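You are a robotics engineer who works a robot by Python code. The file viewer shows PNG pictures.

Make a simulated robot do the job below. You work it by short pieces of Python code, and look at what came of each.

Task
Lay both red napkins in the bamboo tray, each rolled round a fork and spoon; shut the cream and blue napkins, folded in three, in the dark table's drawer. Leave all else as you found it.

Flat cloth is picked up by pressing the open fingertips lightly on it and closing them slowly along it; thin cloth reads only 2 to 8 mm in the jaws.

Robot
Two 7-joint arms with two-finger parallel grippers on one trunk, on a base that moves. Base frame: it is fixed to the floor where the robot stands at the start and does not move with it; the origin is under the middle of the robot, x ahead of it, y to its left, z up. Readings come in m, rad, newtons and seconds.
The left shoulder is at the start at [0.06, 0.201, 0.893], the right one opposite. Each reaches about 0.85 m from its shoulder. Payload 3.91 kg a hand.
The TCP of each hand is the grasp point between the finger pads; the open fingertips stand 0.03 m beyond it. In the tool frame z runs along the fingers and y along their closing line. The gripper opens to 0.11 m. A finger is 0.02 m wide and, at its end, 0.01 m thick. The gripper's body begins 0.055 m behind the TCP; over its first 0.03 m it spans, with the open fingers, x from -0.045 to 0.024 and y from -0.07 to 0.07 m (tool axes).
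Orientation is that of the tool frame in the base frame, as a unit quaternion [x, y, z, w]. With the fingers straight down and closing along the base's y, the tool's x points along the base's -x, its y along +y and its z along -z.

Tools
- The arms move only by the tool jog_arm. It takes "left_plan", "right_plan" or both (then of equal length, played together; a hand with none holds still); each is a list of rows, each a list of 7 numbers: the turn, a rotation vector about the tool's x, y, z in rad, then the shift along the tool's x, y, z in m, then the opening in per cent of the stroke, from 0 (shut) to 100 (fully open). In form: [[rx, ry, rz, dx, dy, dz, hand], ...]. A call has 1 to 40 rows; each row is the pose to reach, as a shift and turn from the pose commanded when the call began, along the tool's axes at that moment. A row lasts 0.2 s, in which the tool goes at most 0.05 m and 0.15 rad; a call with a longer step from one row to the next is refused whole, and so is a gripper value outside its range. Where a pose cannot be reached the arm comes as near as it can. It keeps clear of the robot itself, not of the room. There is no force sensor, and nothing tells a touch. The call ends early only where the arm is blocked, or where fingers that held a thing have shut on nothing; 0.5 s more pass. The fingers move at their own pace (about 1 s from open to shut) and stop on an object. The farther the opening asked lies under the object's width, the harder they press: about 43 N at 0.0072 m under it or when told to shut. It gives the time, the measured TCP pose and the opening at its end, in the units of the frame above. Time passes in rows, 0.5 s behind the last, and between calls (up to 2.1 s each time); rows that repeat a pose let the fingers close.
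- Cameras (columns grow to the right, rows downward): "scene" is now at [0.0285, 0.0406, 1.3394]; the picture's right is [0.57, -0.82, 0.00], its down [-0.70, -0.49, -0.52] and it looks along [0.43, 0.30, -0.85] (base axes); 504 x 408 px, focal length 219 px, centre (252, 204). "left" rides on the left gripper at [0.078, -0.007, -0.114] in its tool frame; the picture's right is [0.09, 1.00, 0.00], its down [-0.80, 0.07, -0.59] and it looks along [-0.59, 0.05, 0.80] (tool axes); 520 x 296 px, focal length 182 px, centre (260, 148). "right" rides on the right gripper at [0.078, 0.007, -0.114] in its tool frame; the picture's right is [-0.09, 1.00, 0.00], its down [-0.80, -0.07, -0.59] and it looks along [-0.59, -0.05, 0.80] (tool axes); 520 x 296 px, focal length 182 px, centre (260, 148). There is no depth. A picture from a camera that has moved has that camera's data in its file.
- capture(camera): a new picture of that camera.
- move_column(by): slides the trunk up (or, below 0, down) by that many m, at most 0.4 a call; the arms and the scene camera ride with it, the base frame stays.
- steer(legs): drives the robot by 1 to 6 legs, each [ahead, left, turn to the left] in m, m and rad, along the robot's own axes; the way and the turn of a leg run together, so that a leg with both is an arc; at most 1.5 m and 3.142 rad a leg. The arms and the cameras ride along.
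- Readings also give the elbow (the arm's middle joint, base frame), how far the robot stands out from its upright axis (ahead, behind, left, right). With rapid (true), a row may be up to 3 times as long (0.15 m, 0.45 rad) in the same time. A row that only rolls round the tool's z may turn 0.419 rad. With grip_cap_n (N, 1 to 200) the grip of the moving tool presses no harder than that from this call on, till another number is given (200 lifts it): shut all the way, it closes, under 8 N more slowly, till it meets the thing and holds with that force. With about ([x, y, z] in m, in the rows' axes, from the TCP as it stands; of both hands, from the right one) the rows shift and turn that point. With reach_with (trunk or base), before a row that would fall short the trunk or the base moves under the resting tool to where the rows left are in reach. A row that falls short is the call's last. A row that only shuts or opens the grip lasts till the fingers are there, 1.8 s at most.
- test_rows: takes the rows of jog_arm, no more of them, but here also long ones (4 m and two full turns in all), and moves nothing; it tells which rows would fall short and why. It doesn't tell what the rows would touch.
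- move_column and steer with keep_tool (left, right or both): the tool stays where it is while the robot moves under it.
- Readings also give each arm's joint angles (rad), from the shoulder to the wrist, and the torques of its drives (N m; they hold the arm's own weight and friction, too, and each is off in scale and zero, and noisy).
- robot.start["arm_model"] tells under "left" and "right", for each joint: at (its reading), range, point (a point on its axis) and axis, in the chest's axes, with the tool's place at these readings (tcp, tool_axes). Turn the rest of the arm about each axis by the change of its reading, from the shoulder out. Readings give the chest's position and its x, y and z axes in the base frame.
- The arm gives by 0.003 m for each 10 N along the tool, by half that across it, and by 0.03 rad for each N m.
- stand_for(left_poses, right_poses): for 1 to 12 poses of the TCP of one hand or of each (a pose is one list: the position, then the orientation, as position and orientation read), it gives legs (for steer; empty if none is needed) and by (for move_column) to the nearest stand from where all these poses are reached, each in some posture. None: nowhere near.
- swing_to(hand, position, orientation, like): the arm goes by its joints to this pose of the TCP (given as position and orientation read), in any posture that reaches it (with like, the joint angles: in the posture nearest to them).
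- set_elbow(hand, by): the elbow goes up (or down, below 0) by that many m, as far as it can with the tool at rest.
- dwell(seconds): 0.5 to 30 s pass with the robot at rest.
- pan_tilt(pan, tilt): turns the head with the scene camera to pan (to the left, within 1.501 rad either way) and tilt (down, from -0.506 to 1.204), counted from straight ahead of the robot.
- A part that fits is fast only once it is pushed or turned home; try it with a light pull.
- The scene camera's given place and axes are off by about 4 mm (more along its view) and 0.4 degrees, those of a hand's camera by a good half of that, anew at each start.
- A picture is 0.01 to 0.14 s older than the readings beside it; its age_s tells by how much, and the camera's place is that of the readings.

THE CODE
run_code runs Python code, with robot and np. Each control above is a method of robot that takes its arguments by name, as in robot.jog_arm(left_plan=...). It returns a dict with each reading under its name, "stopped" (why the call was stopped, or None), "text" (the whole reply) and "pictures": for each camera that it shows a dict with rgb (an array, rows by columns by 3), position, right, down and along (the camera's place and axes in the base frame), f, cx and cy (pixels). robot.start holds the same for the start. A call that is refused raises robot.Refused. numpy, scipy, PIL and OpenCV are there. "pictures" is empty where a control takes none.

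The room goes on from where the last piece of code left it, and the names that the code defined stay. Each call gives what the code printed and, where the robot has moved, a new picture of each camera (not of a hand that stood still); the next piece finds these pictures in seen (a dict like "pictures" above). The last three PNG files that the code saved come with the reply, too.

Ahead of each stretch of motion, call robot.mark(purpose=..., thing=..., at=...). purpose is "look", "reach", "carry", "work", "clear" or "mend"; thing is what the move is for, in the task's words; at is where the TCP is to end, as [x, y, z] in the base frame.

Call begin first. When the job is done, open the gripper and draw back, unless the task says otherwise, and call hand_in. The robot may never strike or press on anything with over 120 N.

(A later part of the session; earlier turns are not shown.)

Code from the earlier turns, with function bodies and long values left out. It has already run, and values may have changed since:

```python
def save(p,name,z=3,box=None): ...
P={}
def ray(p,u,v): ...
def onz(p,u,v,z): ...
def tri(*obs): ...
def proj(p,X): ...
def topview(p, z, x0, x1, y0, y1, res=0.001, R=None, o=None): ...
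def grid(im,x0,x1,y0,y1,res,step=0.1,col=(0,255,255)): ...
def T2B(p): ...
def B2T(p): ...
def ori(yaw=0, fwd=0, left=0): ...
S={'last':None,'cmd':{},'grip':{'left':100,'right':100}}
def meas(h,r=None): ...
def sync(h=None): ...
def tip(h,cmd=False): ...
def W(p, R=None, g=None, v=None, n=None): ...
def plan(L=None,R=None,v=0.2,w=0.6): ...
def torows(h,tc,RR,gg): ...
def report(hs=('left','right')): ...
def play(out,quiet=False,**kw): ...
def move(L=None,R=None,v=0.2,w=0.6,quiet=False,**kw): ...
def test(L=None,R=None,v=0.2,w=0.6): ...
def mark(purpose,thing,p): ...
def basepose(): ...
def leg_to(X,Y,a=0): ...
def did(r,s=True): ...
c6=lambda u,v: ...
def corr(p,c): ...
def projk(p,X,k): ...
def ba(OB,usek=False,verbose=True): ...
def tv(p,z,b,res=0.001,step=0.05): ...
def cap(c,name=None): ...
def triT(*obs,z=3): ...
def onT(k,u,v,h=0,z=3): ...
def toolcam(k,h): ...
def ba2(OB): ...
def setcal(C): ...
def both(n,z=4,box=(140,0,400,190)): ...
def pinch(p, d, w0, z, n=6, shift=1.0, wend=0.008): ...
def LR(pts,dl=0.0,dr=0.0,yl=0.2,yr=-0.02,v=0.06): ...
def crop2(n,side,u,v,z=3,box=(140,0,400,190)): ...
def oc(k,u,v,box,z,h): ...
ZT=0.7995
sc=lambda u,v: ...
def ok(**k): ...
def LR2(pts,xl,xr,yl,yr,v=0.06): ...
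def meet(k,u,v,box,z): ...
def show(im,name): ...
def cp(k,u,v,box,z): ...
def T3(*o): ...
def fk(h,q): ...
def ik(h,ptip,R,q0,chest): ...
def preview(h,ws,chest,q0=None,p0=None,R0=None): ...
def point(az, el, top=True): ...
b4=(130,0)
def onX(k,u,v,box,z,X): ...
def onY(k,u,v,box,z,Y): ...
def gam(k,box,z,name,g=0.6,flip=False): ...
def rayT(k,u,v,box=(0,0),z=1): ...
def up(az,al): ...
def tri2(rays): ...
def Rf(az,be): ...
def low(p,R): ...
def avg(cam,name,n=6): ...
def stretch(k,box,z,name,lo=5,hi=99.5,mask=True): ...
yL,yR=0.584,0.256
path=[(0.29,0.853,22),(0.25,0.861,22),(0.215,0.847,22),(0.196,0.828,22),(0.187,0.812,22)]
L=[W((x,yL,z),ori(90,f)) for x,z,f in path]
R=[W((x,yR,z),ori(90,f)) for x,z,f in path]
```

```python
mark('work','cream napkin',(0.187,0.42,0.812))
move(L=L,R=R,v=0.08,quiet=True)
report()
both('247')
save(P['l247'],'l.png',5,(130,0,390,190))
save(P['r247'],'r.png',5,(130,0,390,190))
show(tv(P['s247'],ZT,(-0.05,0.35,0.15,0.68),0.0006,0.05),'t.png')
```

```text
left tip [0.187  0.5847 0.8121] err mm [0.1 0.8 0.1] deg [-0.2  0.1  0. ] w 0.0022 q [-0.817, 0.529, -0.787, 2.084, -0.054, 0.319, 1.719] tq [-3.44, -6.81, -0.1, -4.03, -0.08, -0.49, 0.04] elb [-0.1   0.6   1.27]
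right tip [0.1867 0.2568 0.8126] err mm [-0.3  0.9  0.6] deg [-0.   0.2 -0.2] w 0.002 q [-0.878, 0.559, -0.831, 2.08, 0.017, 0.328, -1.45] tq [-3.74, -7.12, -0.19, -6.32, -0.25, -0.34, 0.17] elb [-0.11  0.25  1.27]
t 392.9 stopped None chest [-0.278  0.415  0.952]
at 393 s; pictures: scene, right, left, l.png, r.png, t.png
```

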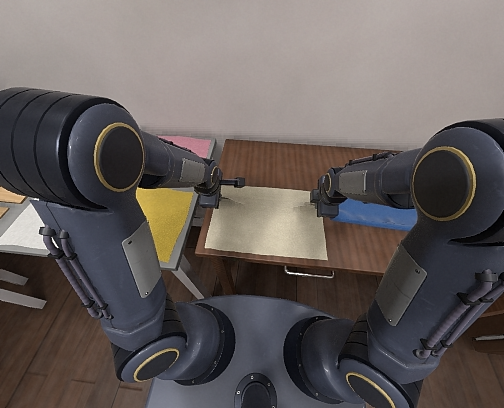

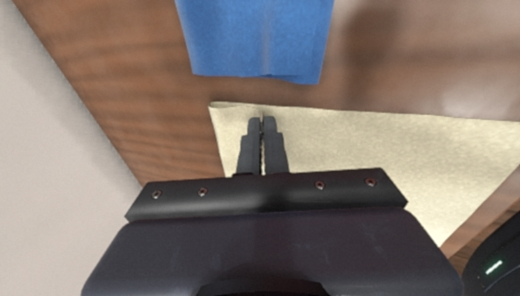

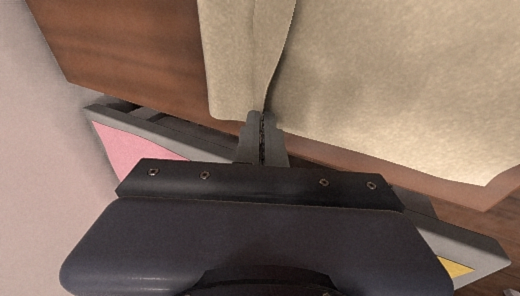

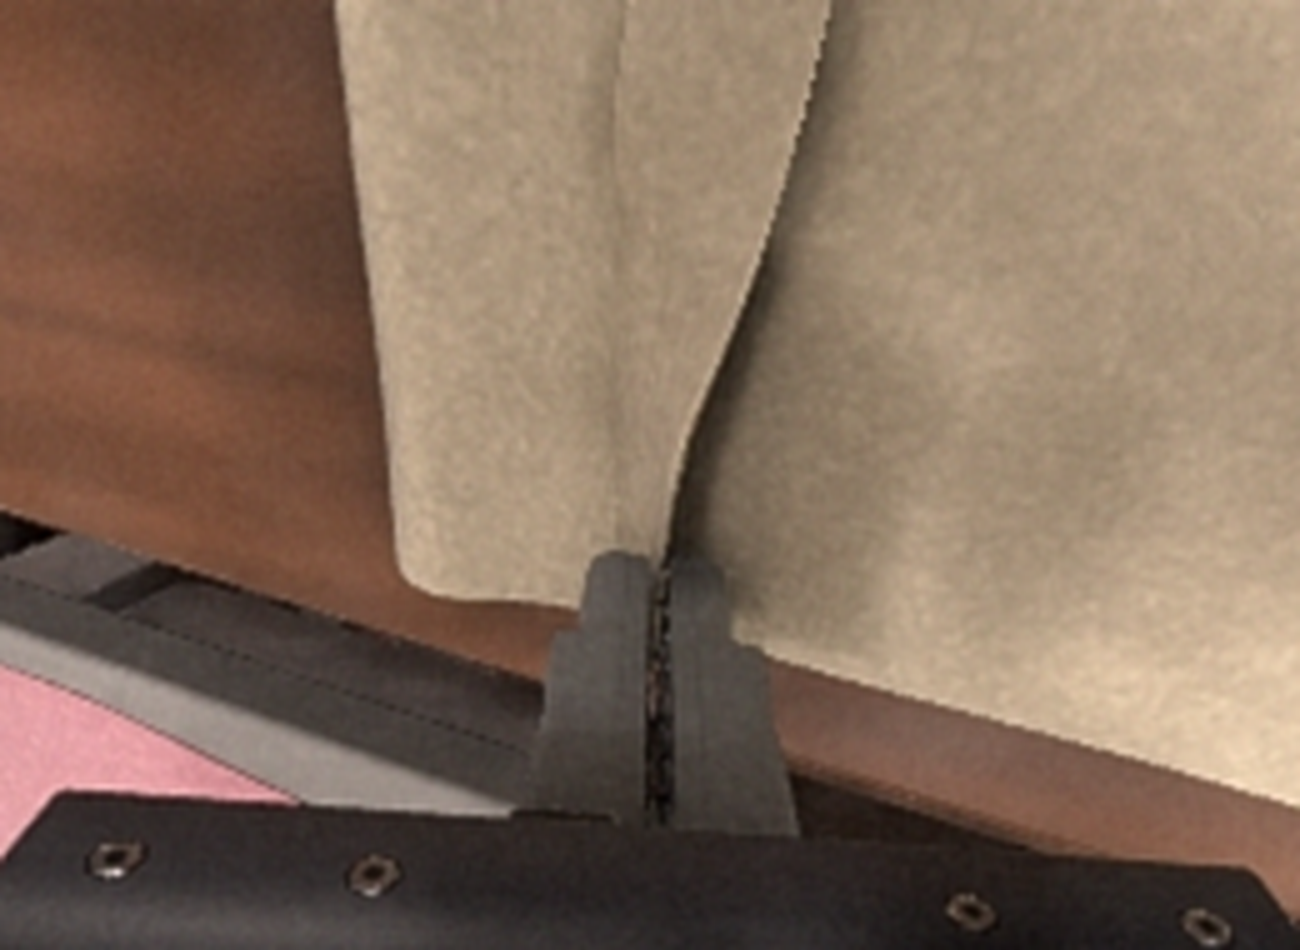

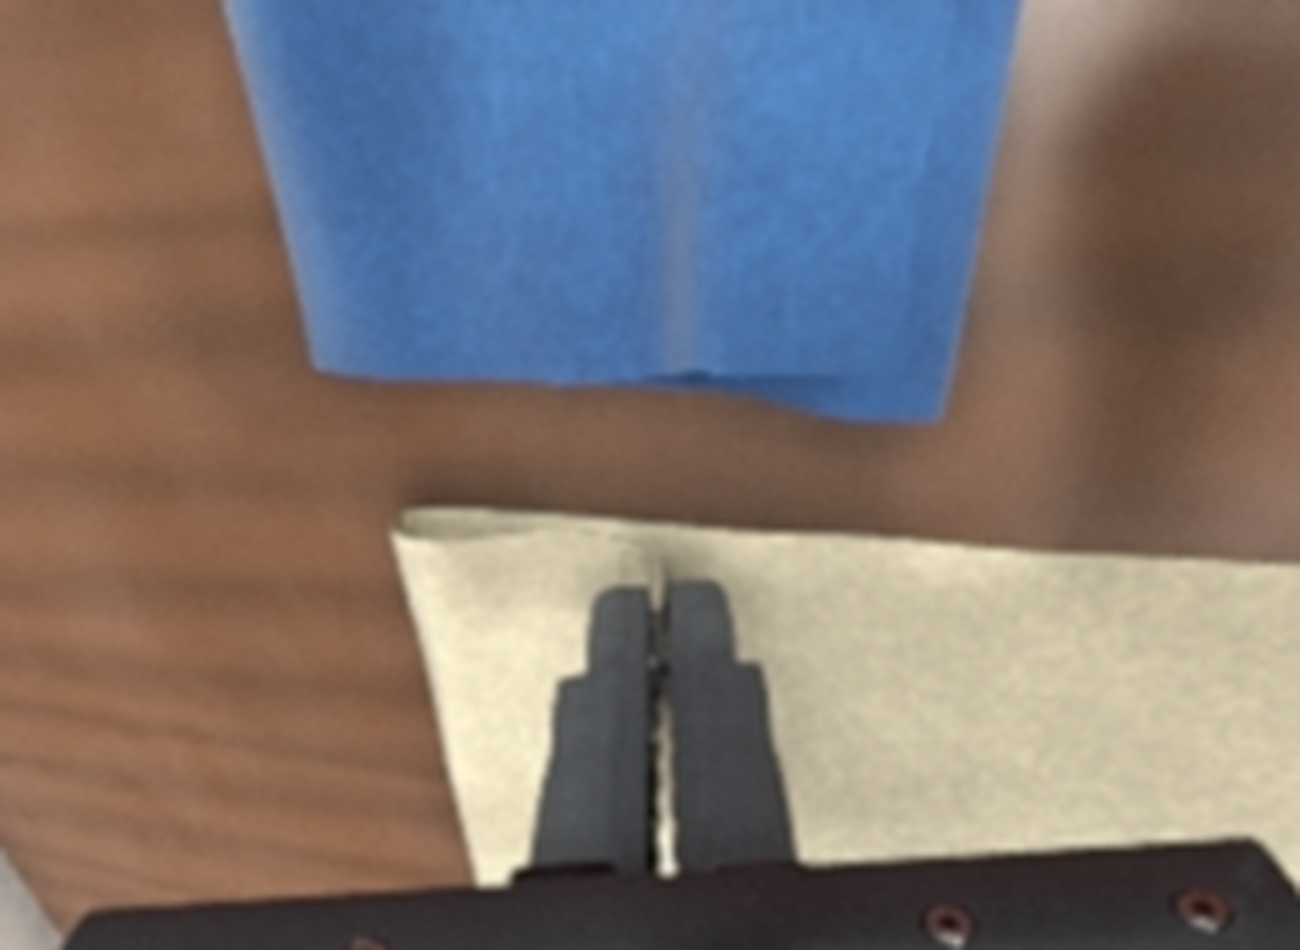

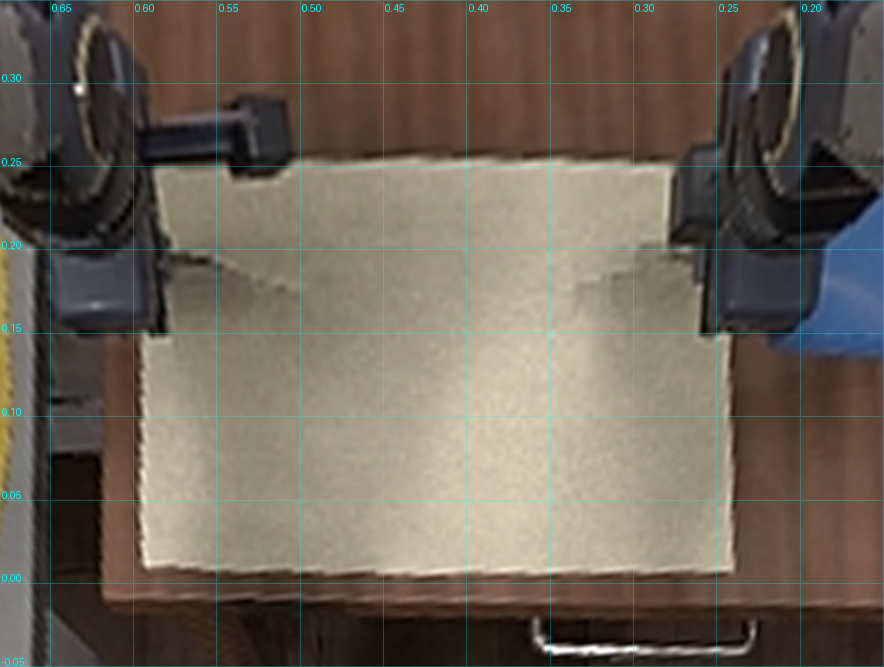

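```python
mark('clear','cream napkin',(0.14,0.42,0.812))
S['grip']={'left':0.003/0.11*100,'right':0.003/0.11*100}
L=[W(None,g=0.006),W((0.165,yL,0.812),ori(90,22),g=0.006)];R=[W(None,g=0.006),W((0.165,yR,0.812),ori(90,22),g=0.006)]
move(L=L,R=R,v=0.03,quiet=True)
report()
both('248')
save(P['l248'],'l.png',5,(130,0,390,190))
save(P['r248'],'r.png',5,(130,0,390,190))
show(tv(P['s248'],ZT,(-0.05,0.35,0.15,0.68),0.0006,0.05),'t.png')
```

```text
left tip [0.1652 0.5853 0.8117] err mm [ 0.3  1.4 -0.3] deg [-0.2  0.1  0.1] w 0.0061 q [-0.885, 0.497, -0.84, 2.157, -0.073, 0.293, 1.74] tq [-3.3, -4.99, 0.24, -3.58, 0.02, -0.65, 0.04] elb [-0.12  0.6   1.27]
right tip [0.165  0.2573 0.8123] err mm [0.2 1.3 0.4] deg [ 0.   0.3 -0.1] w 0.0061 q [-0.944, 0.529, -0.876, 2.154, -0.007, 0.302, -1.419] tq [-2.96, -5.49, 0.42, -5.98, -0.15, -0.33, 0.2] elb [-0.12  0.24  1.27]
t 394.8 stopped None chest [-0.278  0.415  0.952]
at 395 s; pictures: scene, right, left, l.png, r.png, t.png
```

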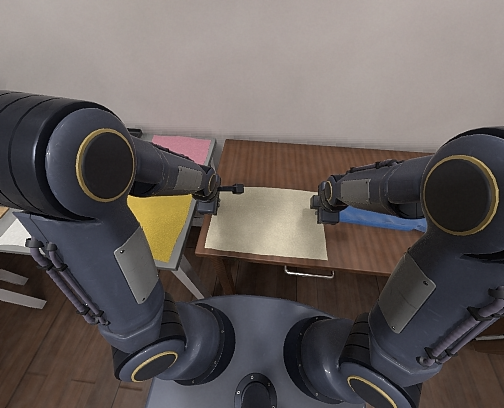

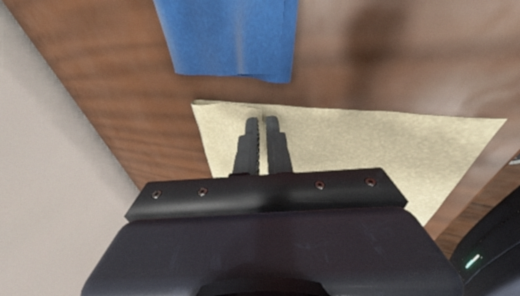

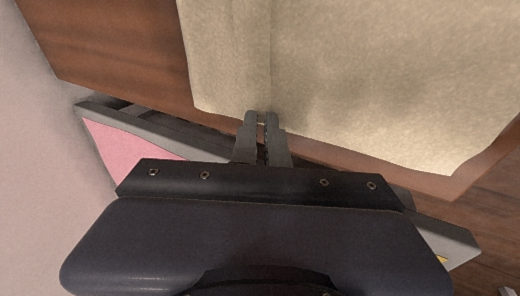

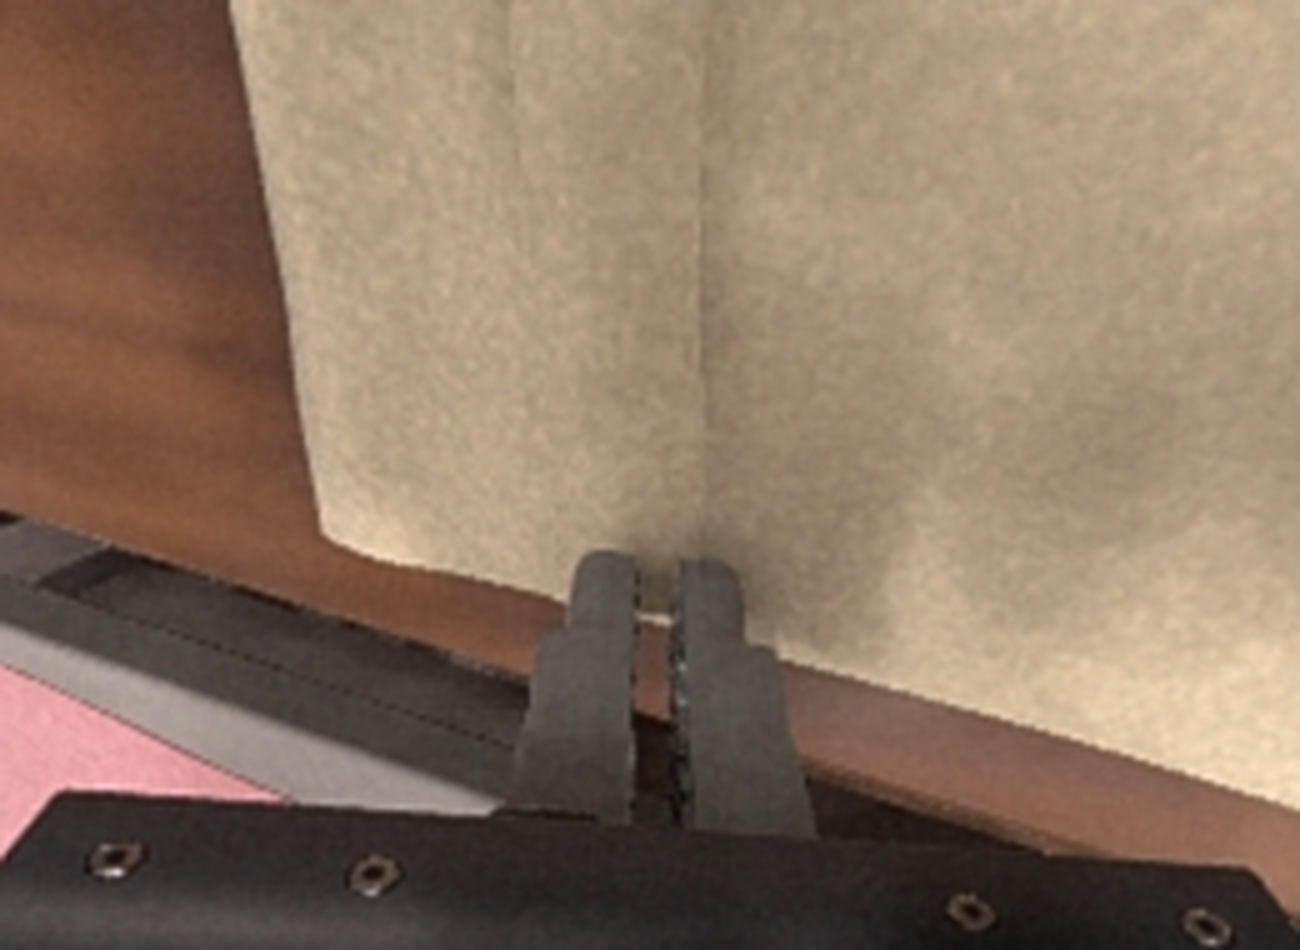

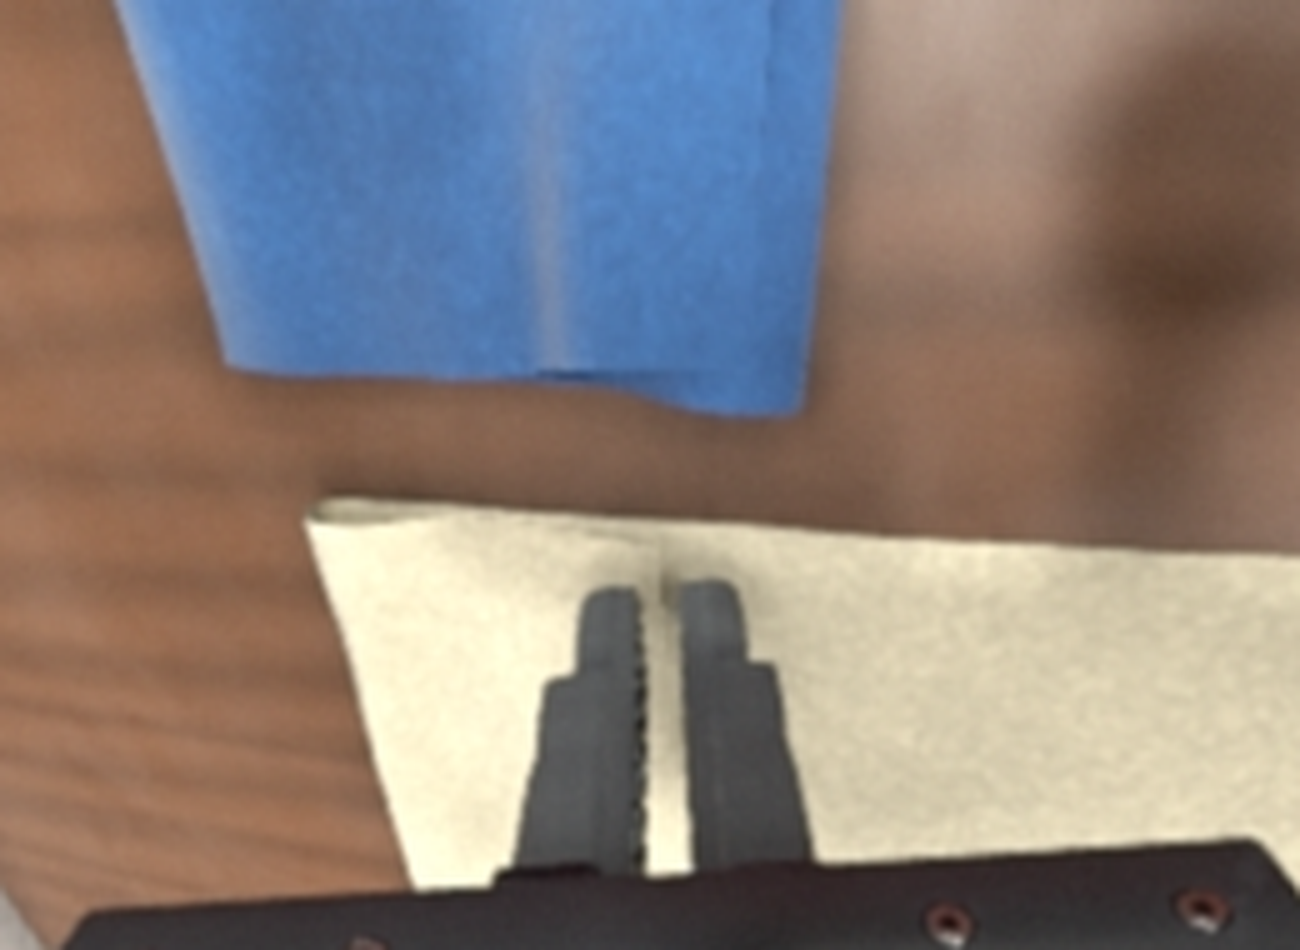

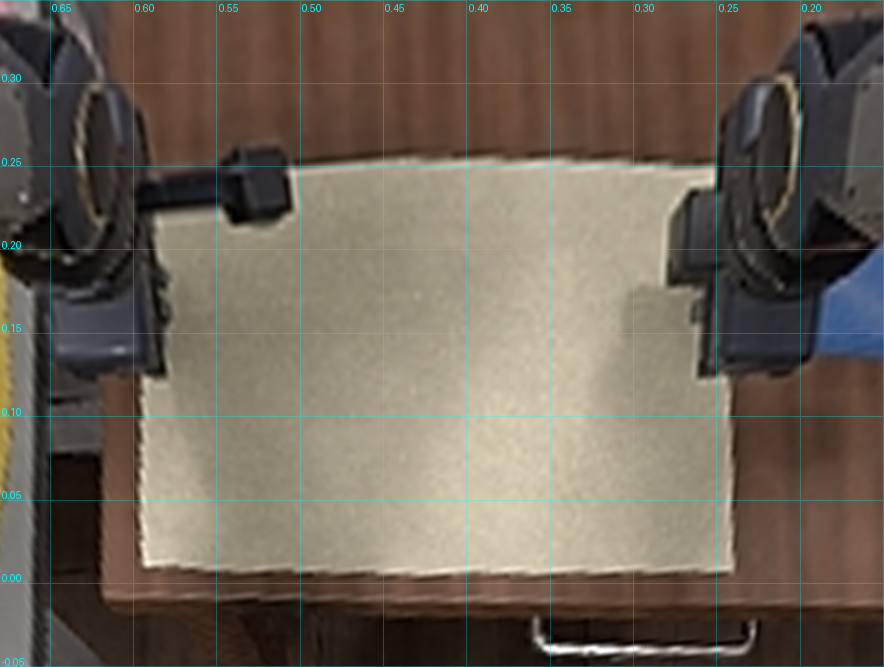

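```python
stretch('l248',(130,0,390,190),5,'l.png')
stretch('r248',(130,50,390,190),5,'r.png')
for nm,u,v,h in [('crest',705,30,0.005),('crest',700,300,0.005),('crest',705,500,0.005),('edge',512,30,0.004),('edge',520,150,0.004),('fold',232,5,0.004),('fold',322,530,0.004)]:
    print('L',nm,oc('l248',u,v,b4,5,h))
for nm,u,v,h in [('crest',660,560,0.005),('fold',308,520,0.004)]:
    print('R',nm,oc('r248',u,v,b4,5,h))
```

```text
L crest [0.1687 0.5042 0.8045]
L crest [0.1654 0.5364 0.8045]
L crest [0.1606 0.5671 0.8045]
L edge [0.1981 0.5062 0.8035]
L edge [0.1968 0.5205 0.8035]
L fold [0.2476 0.5066 0.8035]
L fold [0.2439 0.5933 0.8035]
R crest [0.1675 0.2476 0.8045]
R fold [0.2479 0.246  0.8035]
at 395 s; pictures: l.png, r.png
```

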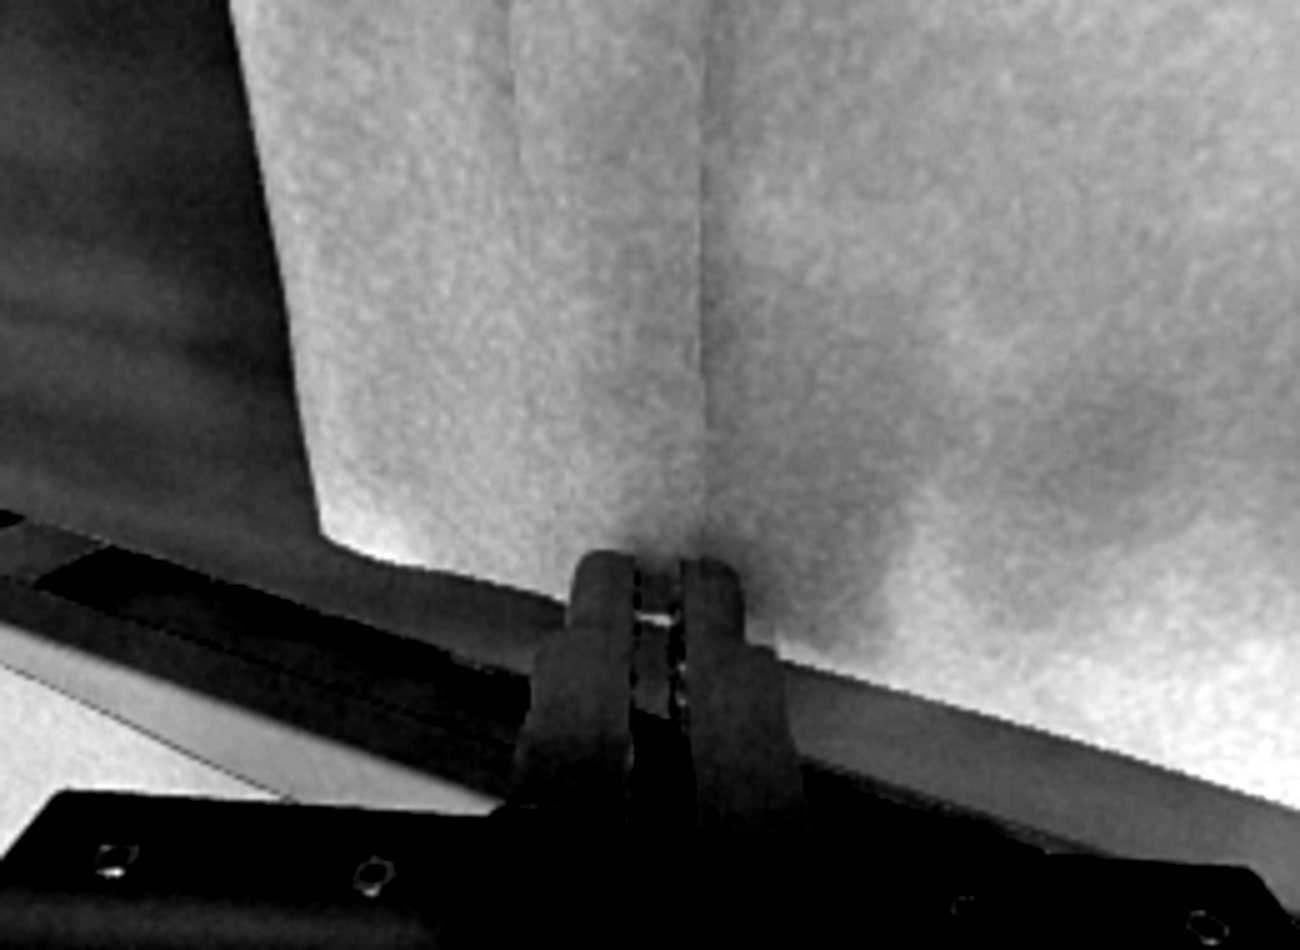

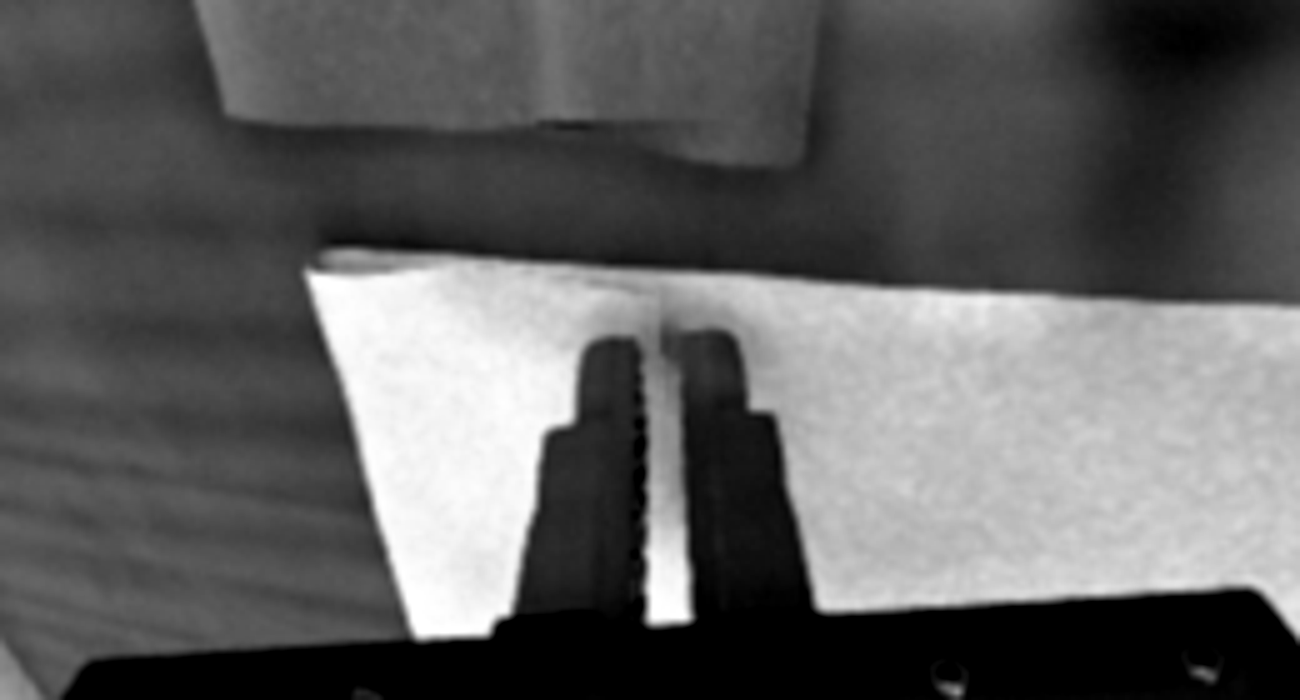

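```python
mark('work','cream napkin',(0.18,0.42,0.8036))
V=ori(90,0)
L=[W((0.185,0.582,0.816),ori(90,8),g=0.0),W((0.202,0.581,0.811),V),W((0.202,0.581,0.8037),V,v=0.03),W((0.180,0.581,0.8037),V,v=0.03)]
R=[W((0.188,0.257,0.816),ori(90,8),g=0.0),W((0.207,0.257,0.811),V),W((0.207,0.257,0.8033),V,v=0.03),W((0.185,0.257,0.8033),V,v=0.03)]
move(L=L,R=R,v=0.08,quiet=True)
report()
both('249')
stretch('l249',(130,0,390,190),5,'l.png')
save(P['r249'],'r.png',5,(130,50,390,190))
show(tv(P['s249'],ZT,(-0.05,0.35,0.15,0.68),0.0006,0.05),'t.png')
```

```text
left tip [0.1804 0.5821 0.8037] err mm [ 0.4  1.1 -0. ] deg [-0.  -0.   0.1] w 0.0 q [-0.646, 0.656, -0.667, 1.782, 0.052, 0.845, 1.618] tq [-5.42, -8.96, -0.29, -4.29, -0.08, 0.01, 0.13] elb [-0.06  0.59  1.25]
right tip [0.1853 0.2582 0.804 ] err mm [0.3 1.2 0.7] deg [-0.2  0.  -0.2] w 0.0 q [-0.67, 0.681, -0.686, 1.763, 0.079, 0.853, -1.522] tq [-4.83, -9.7, -0.36, -5.7, -0.25, 0.15, 0.24] elb [-0.05  0.25  1.24]
t 397.6 stopped None chest [-0.278  0.415  0.952]
at 398 s; pictures: scene, right, left, l.png, r.png, t.png
```

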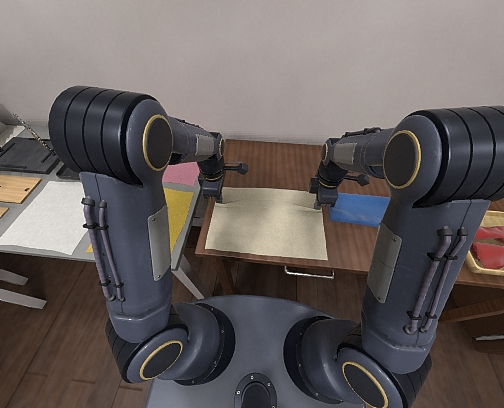

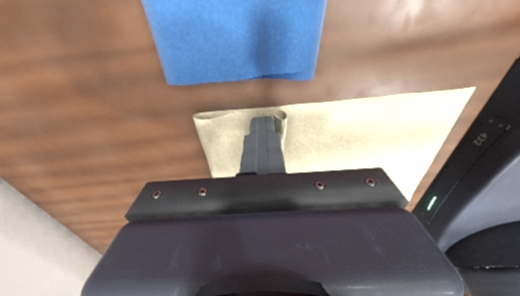

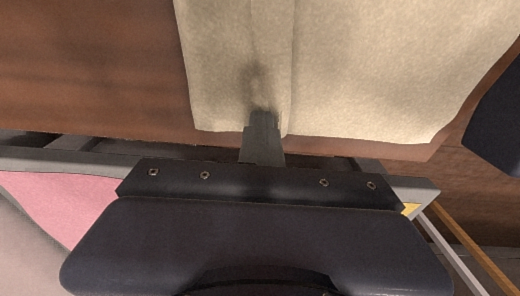

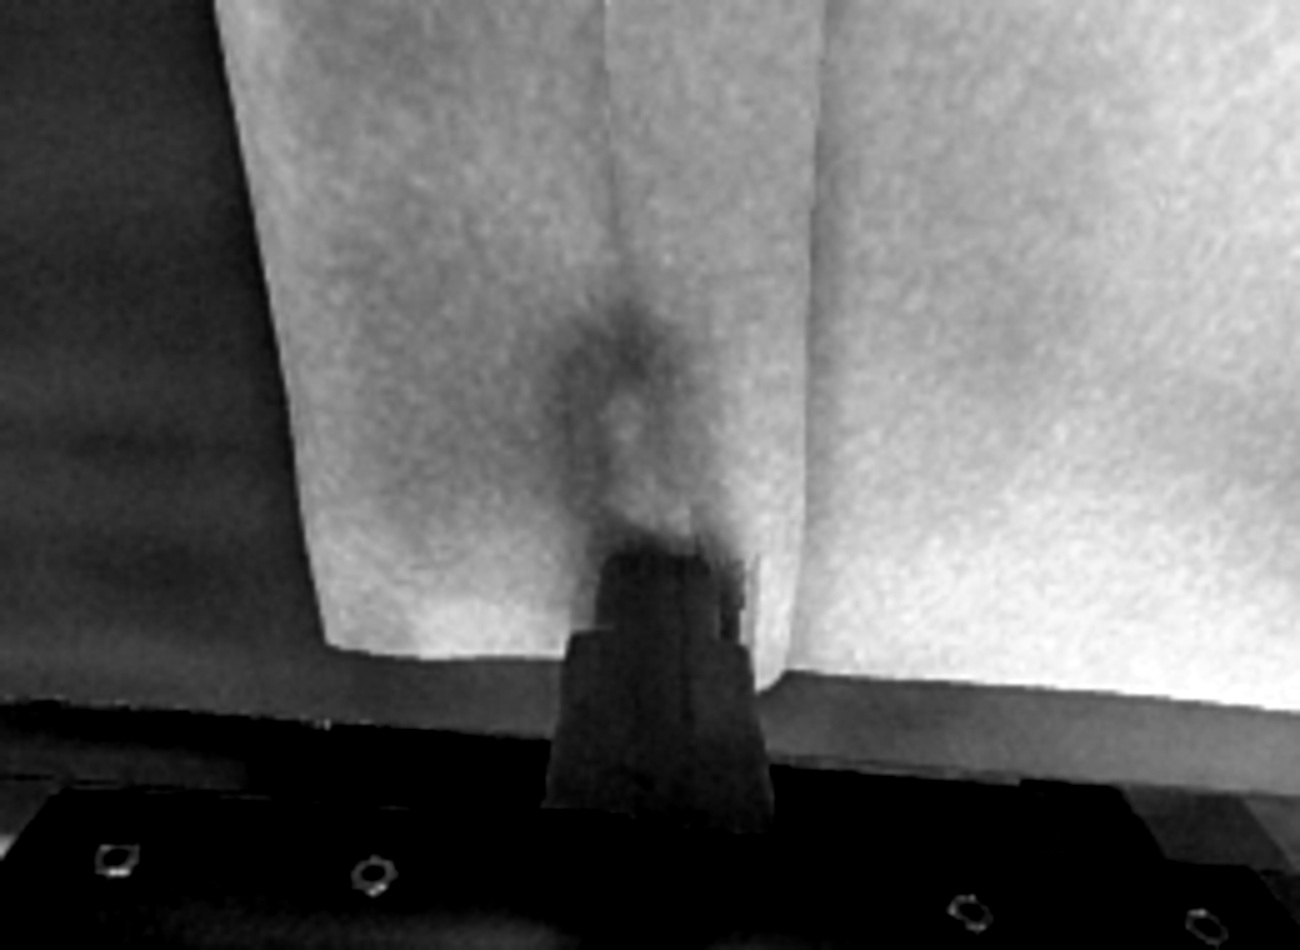

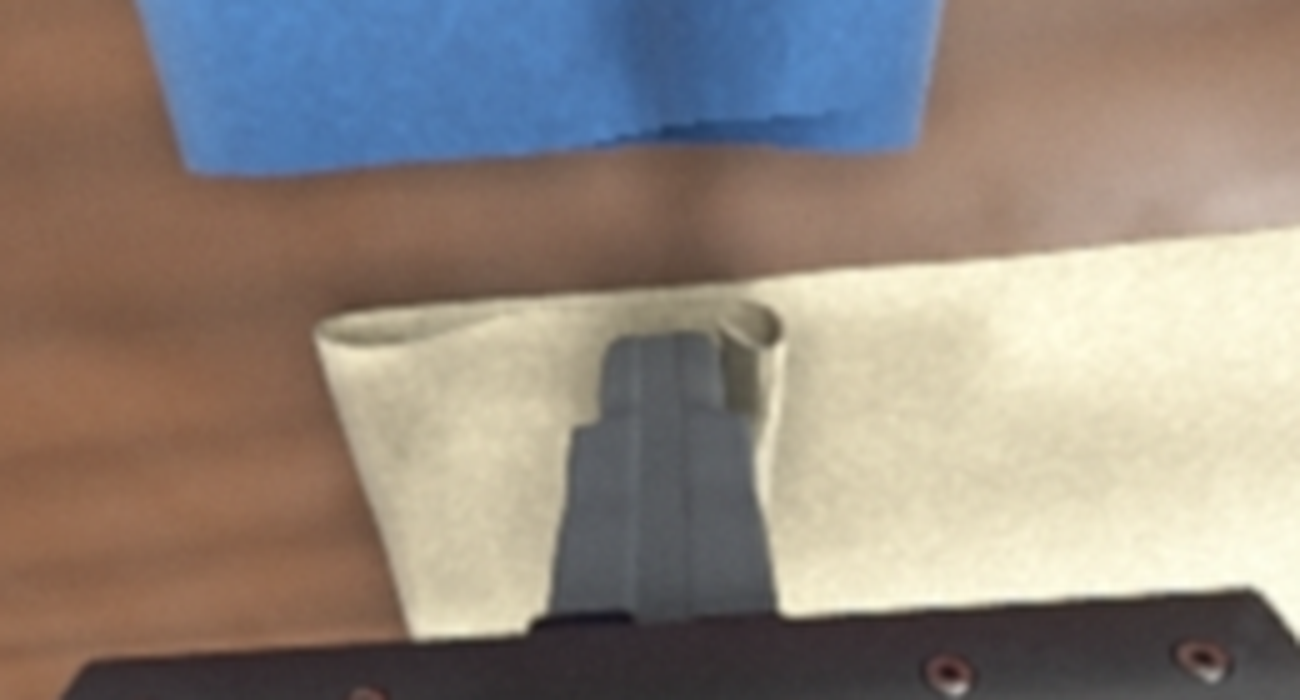

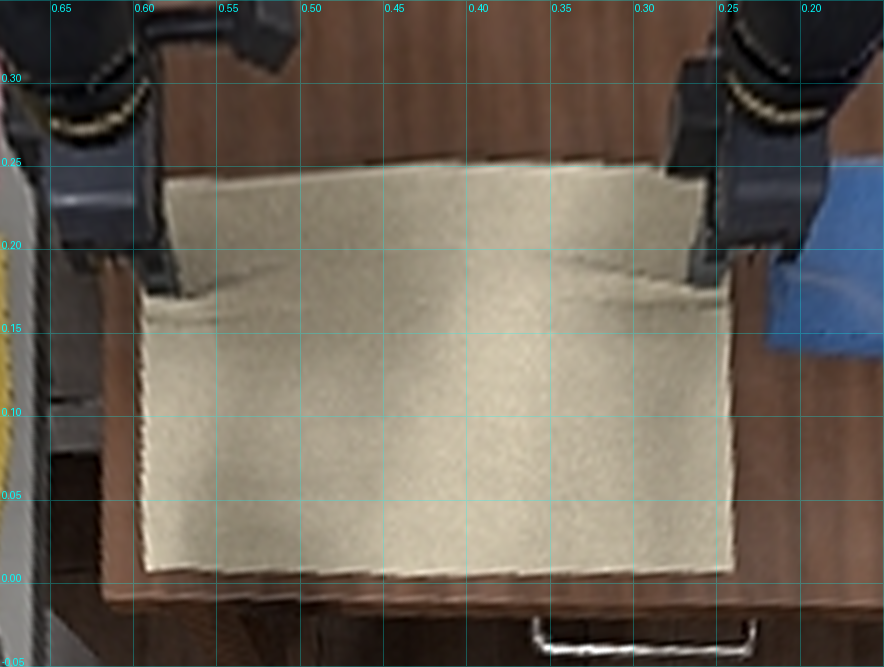

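```python
L=[W((0.175,0.581,0.8085),V),W((0.166,0.581,0.813),V)]
R=[W((0.181,0.257,0.8085),V),W((0.172,0.257,0.813),V)]
move(L=L,R=R,v=0.03,quiet=True)
report()
both('250')
stretch('l250',(130,0,390,190),5,'l.png')
save(P['r250'],'r.png',5,(130,50,390,190))
show(tv(P['s250'],ZT,(-0.05,0.35,0.15,0.68),0.0006,0.05),'t.png')
```

```text
left tip [0.1666 0.5823 0.8129] err mm [ 0.6  1.3 -0.1] deg [-0.  -0.   0.1] w 0.0 q [-0.684, 0.611, -0.688, 1.826, 0.031, 0.848, 1.635] tq [-4.47, -8.09, -0.01, -4.47, 0.0, 0.0, 0.03] elb [-0.07  0.6   1.25]
right tip [0.172  0.2581 0.8132] err mm [0.  1.2 0.2] deg [-0.2  0.  -0.2] w 0.0 q [-0.719, 0.644, -0.723, 1.805, 0.075, 0.86, -1.517] tq [-4.48, -9.04, -0.02, -5.8, -0.21, -0.03, 0.21] elb [-0.07  0.25  1.25]
t 398.9 stopped None chest [-0.278  0.415  0.952]
at 399 s; pictures: scene, right, left, l.png, r.png, t.png
```

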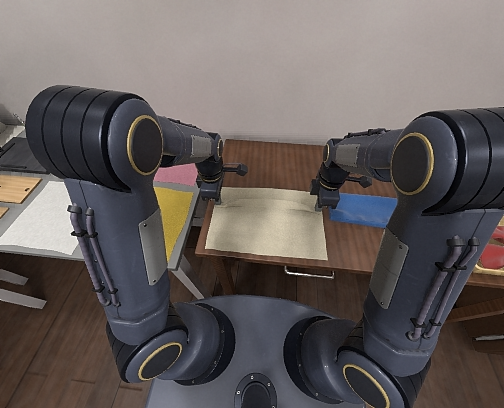

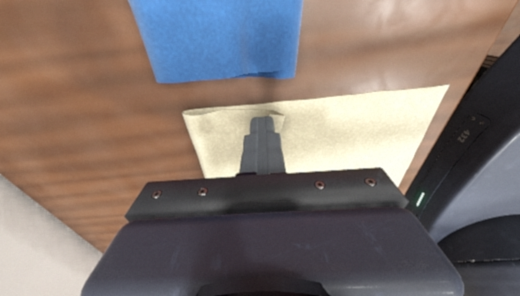

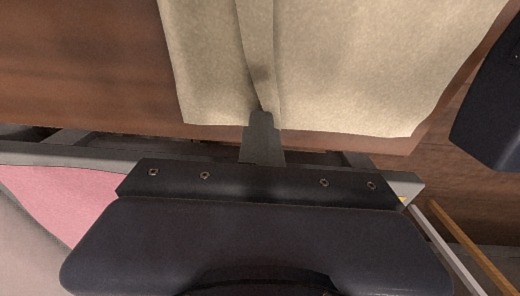

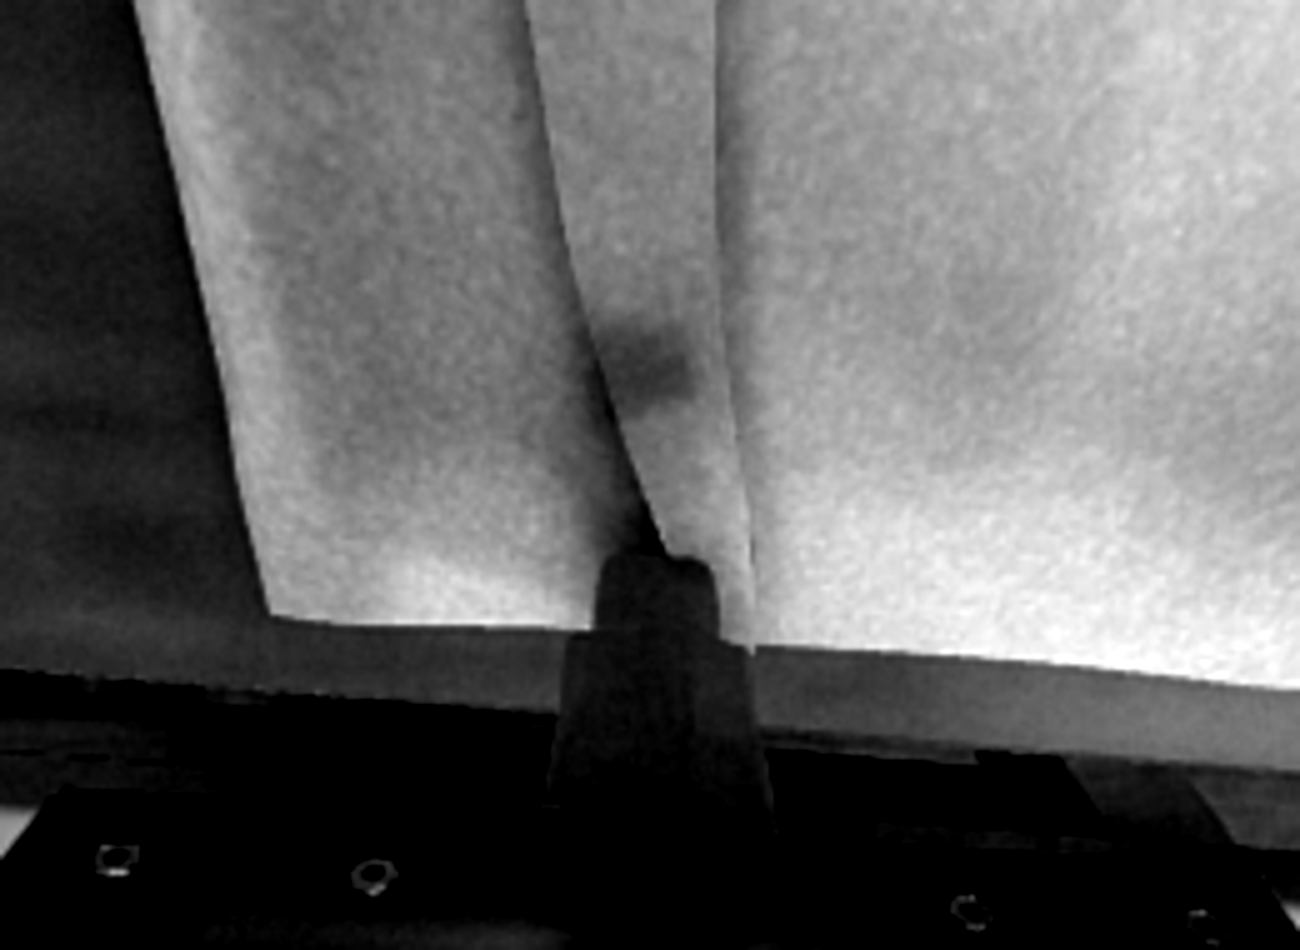

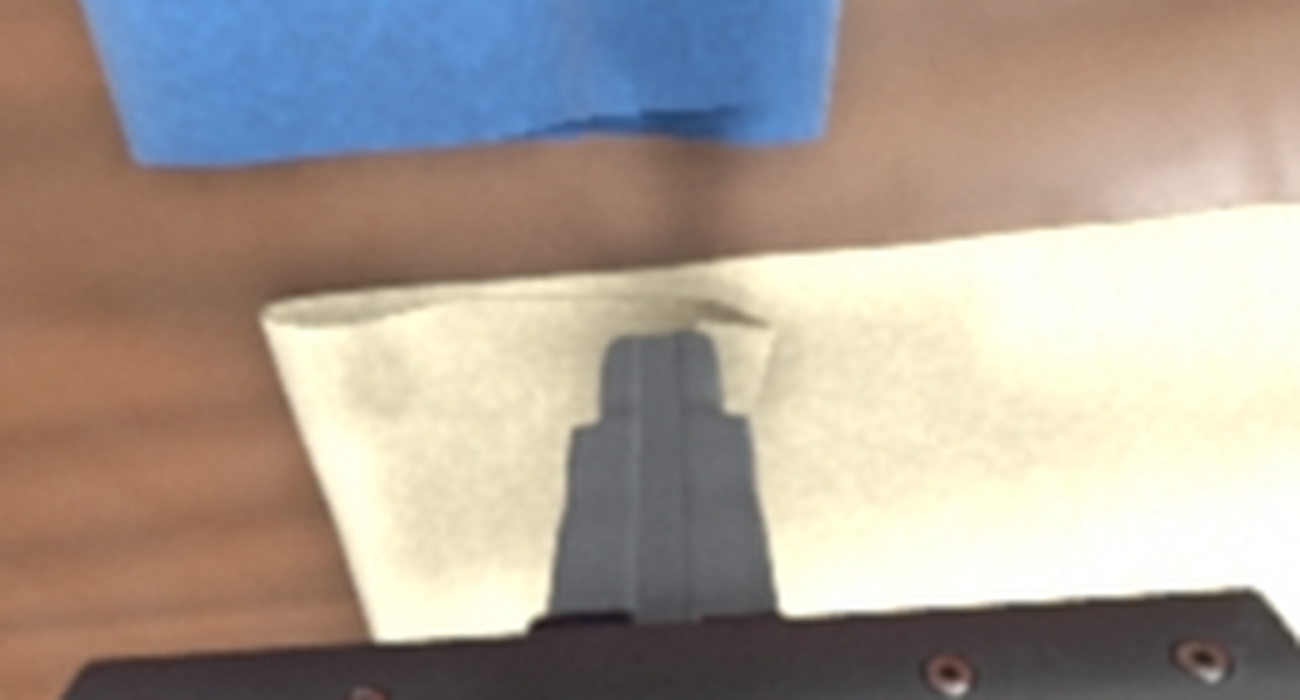

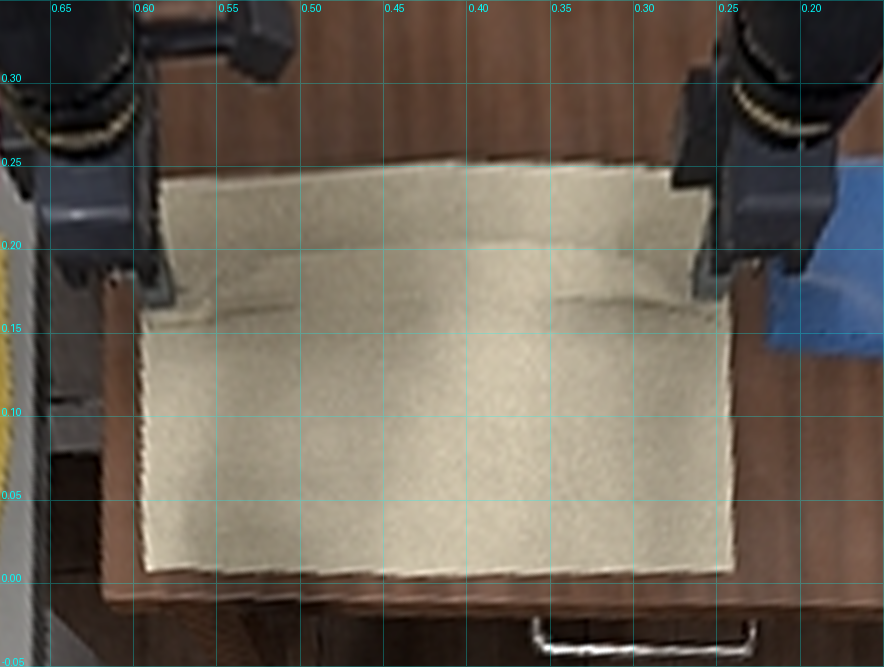

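```python
L=[W((0.156,0.581,0.8105),V),W((0.138,0.581,0.808),V)]
R=[W((0.162,0.257,0.8105),V),W((0.143,0.257,0.808),V)]
move(L=L,R=R,v=0.04,quiet=True)
report()
both('251')
stretch('l251',(130,0,390,190),5,'l.png')
save(P['r251'],'r.png',5,(130,50,390,190))
show(tv(P['s251'],ZT,(-0.05,0.35,0.15,0.68),0.0006,0.05),'t.png')
```

```text
left tip [0.1379 0.5821 0.8081] err mm [-0.1  1.1  0.1] deg [-0.  -0.   0.1] w 0.0 q [-0.733, 0.562, -0.709, 1.936, 0.009, 0.794, 1.662] tq [-4.04, -7.6, -0.05, -3.99, -0.06, -0.11, 0.05] elb [-0.09  0.6   1.26]
right tip [0.143  0.2584 0.8084] err mm [0.  1.4 0.4] deg [-0.2  0.  -0.2] w 0.0 q [-0.766, 0.593, -0.737, 1.916, 0.049, 0.803, -1.487] tq [-3.68, -8.03, 0.02, -6.09, -0.18, 0.15, 0.19] elb [-0.08  0.24  1.26]
t 400.3 stopped None chest [-0.278  0.415  0.952]
at 400 s; pictures: scene, right, left, l.png, r.png, t.png
```

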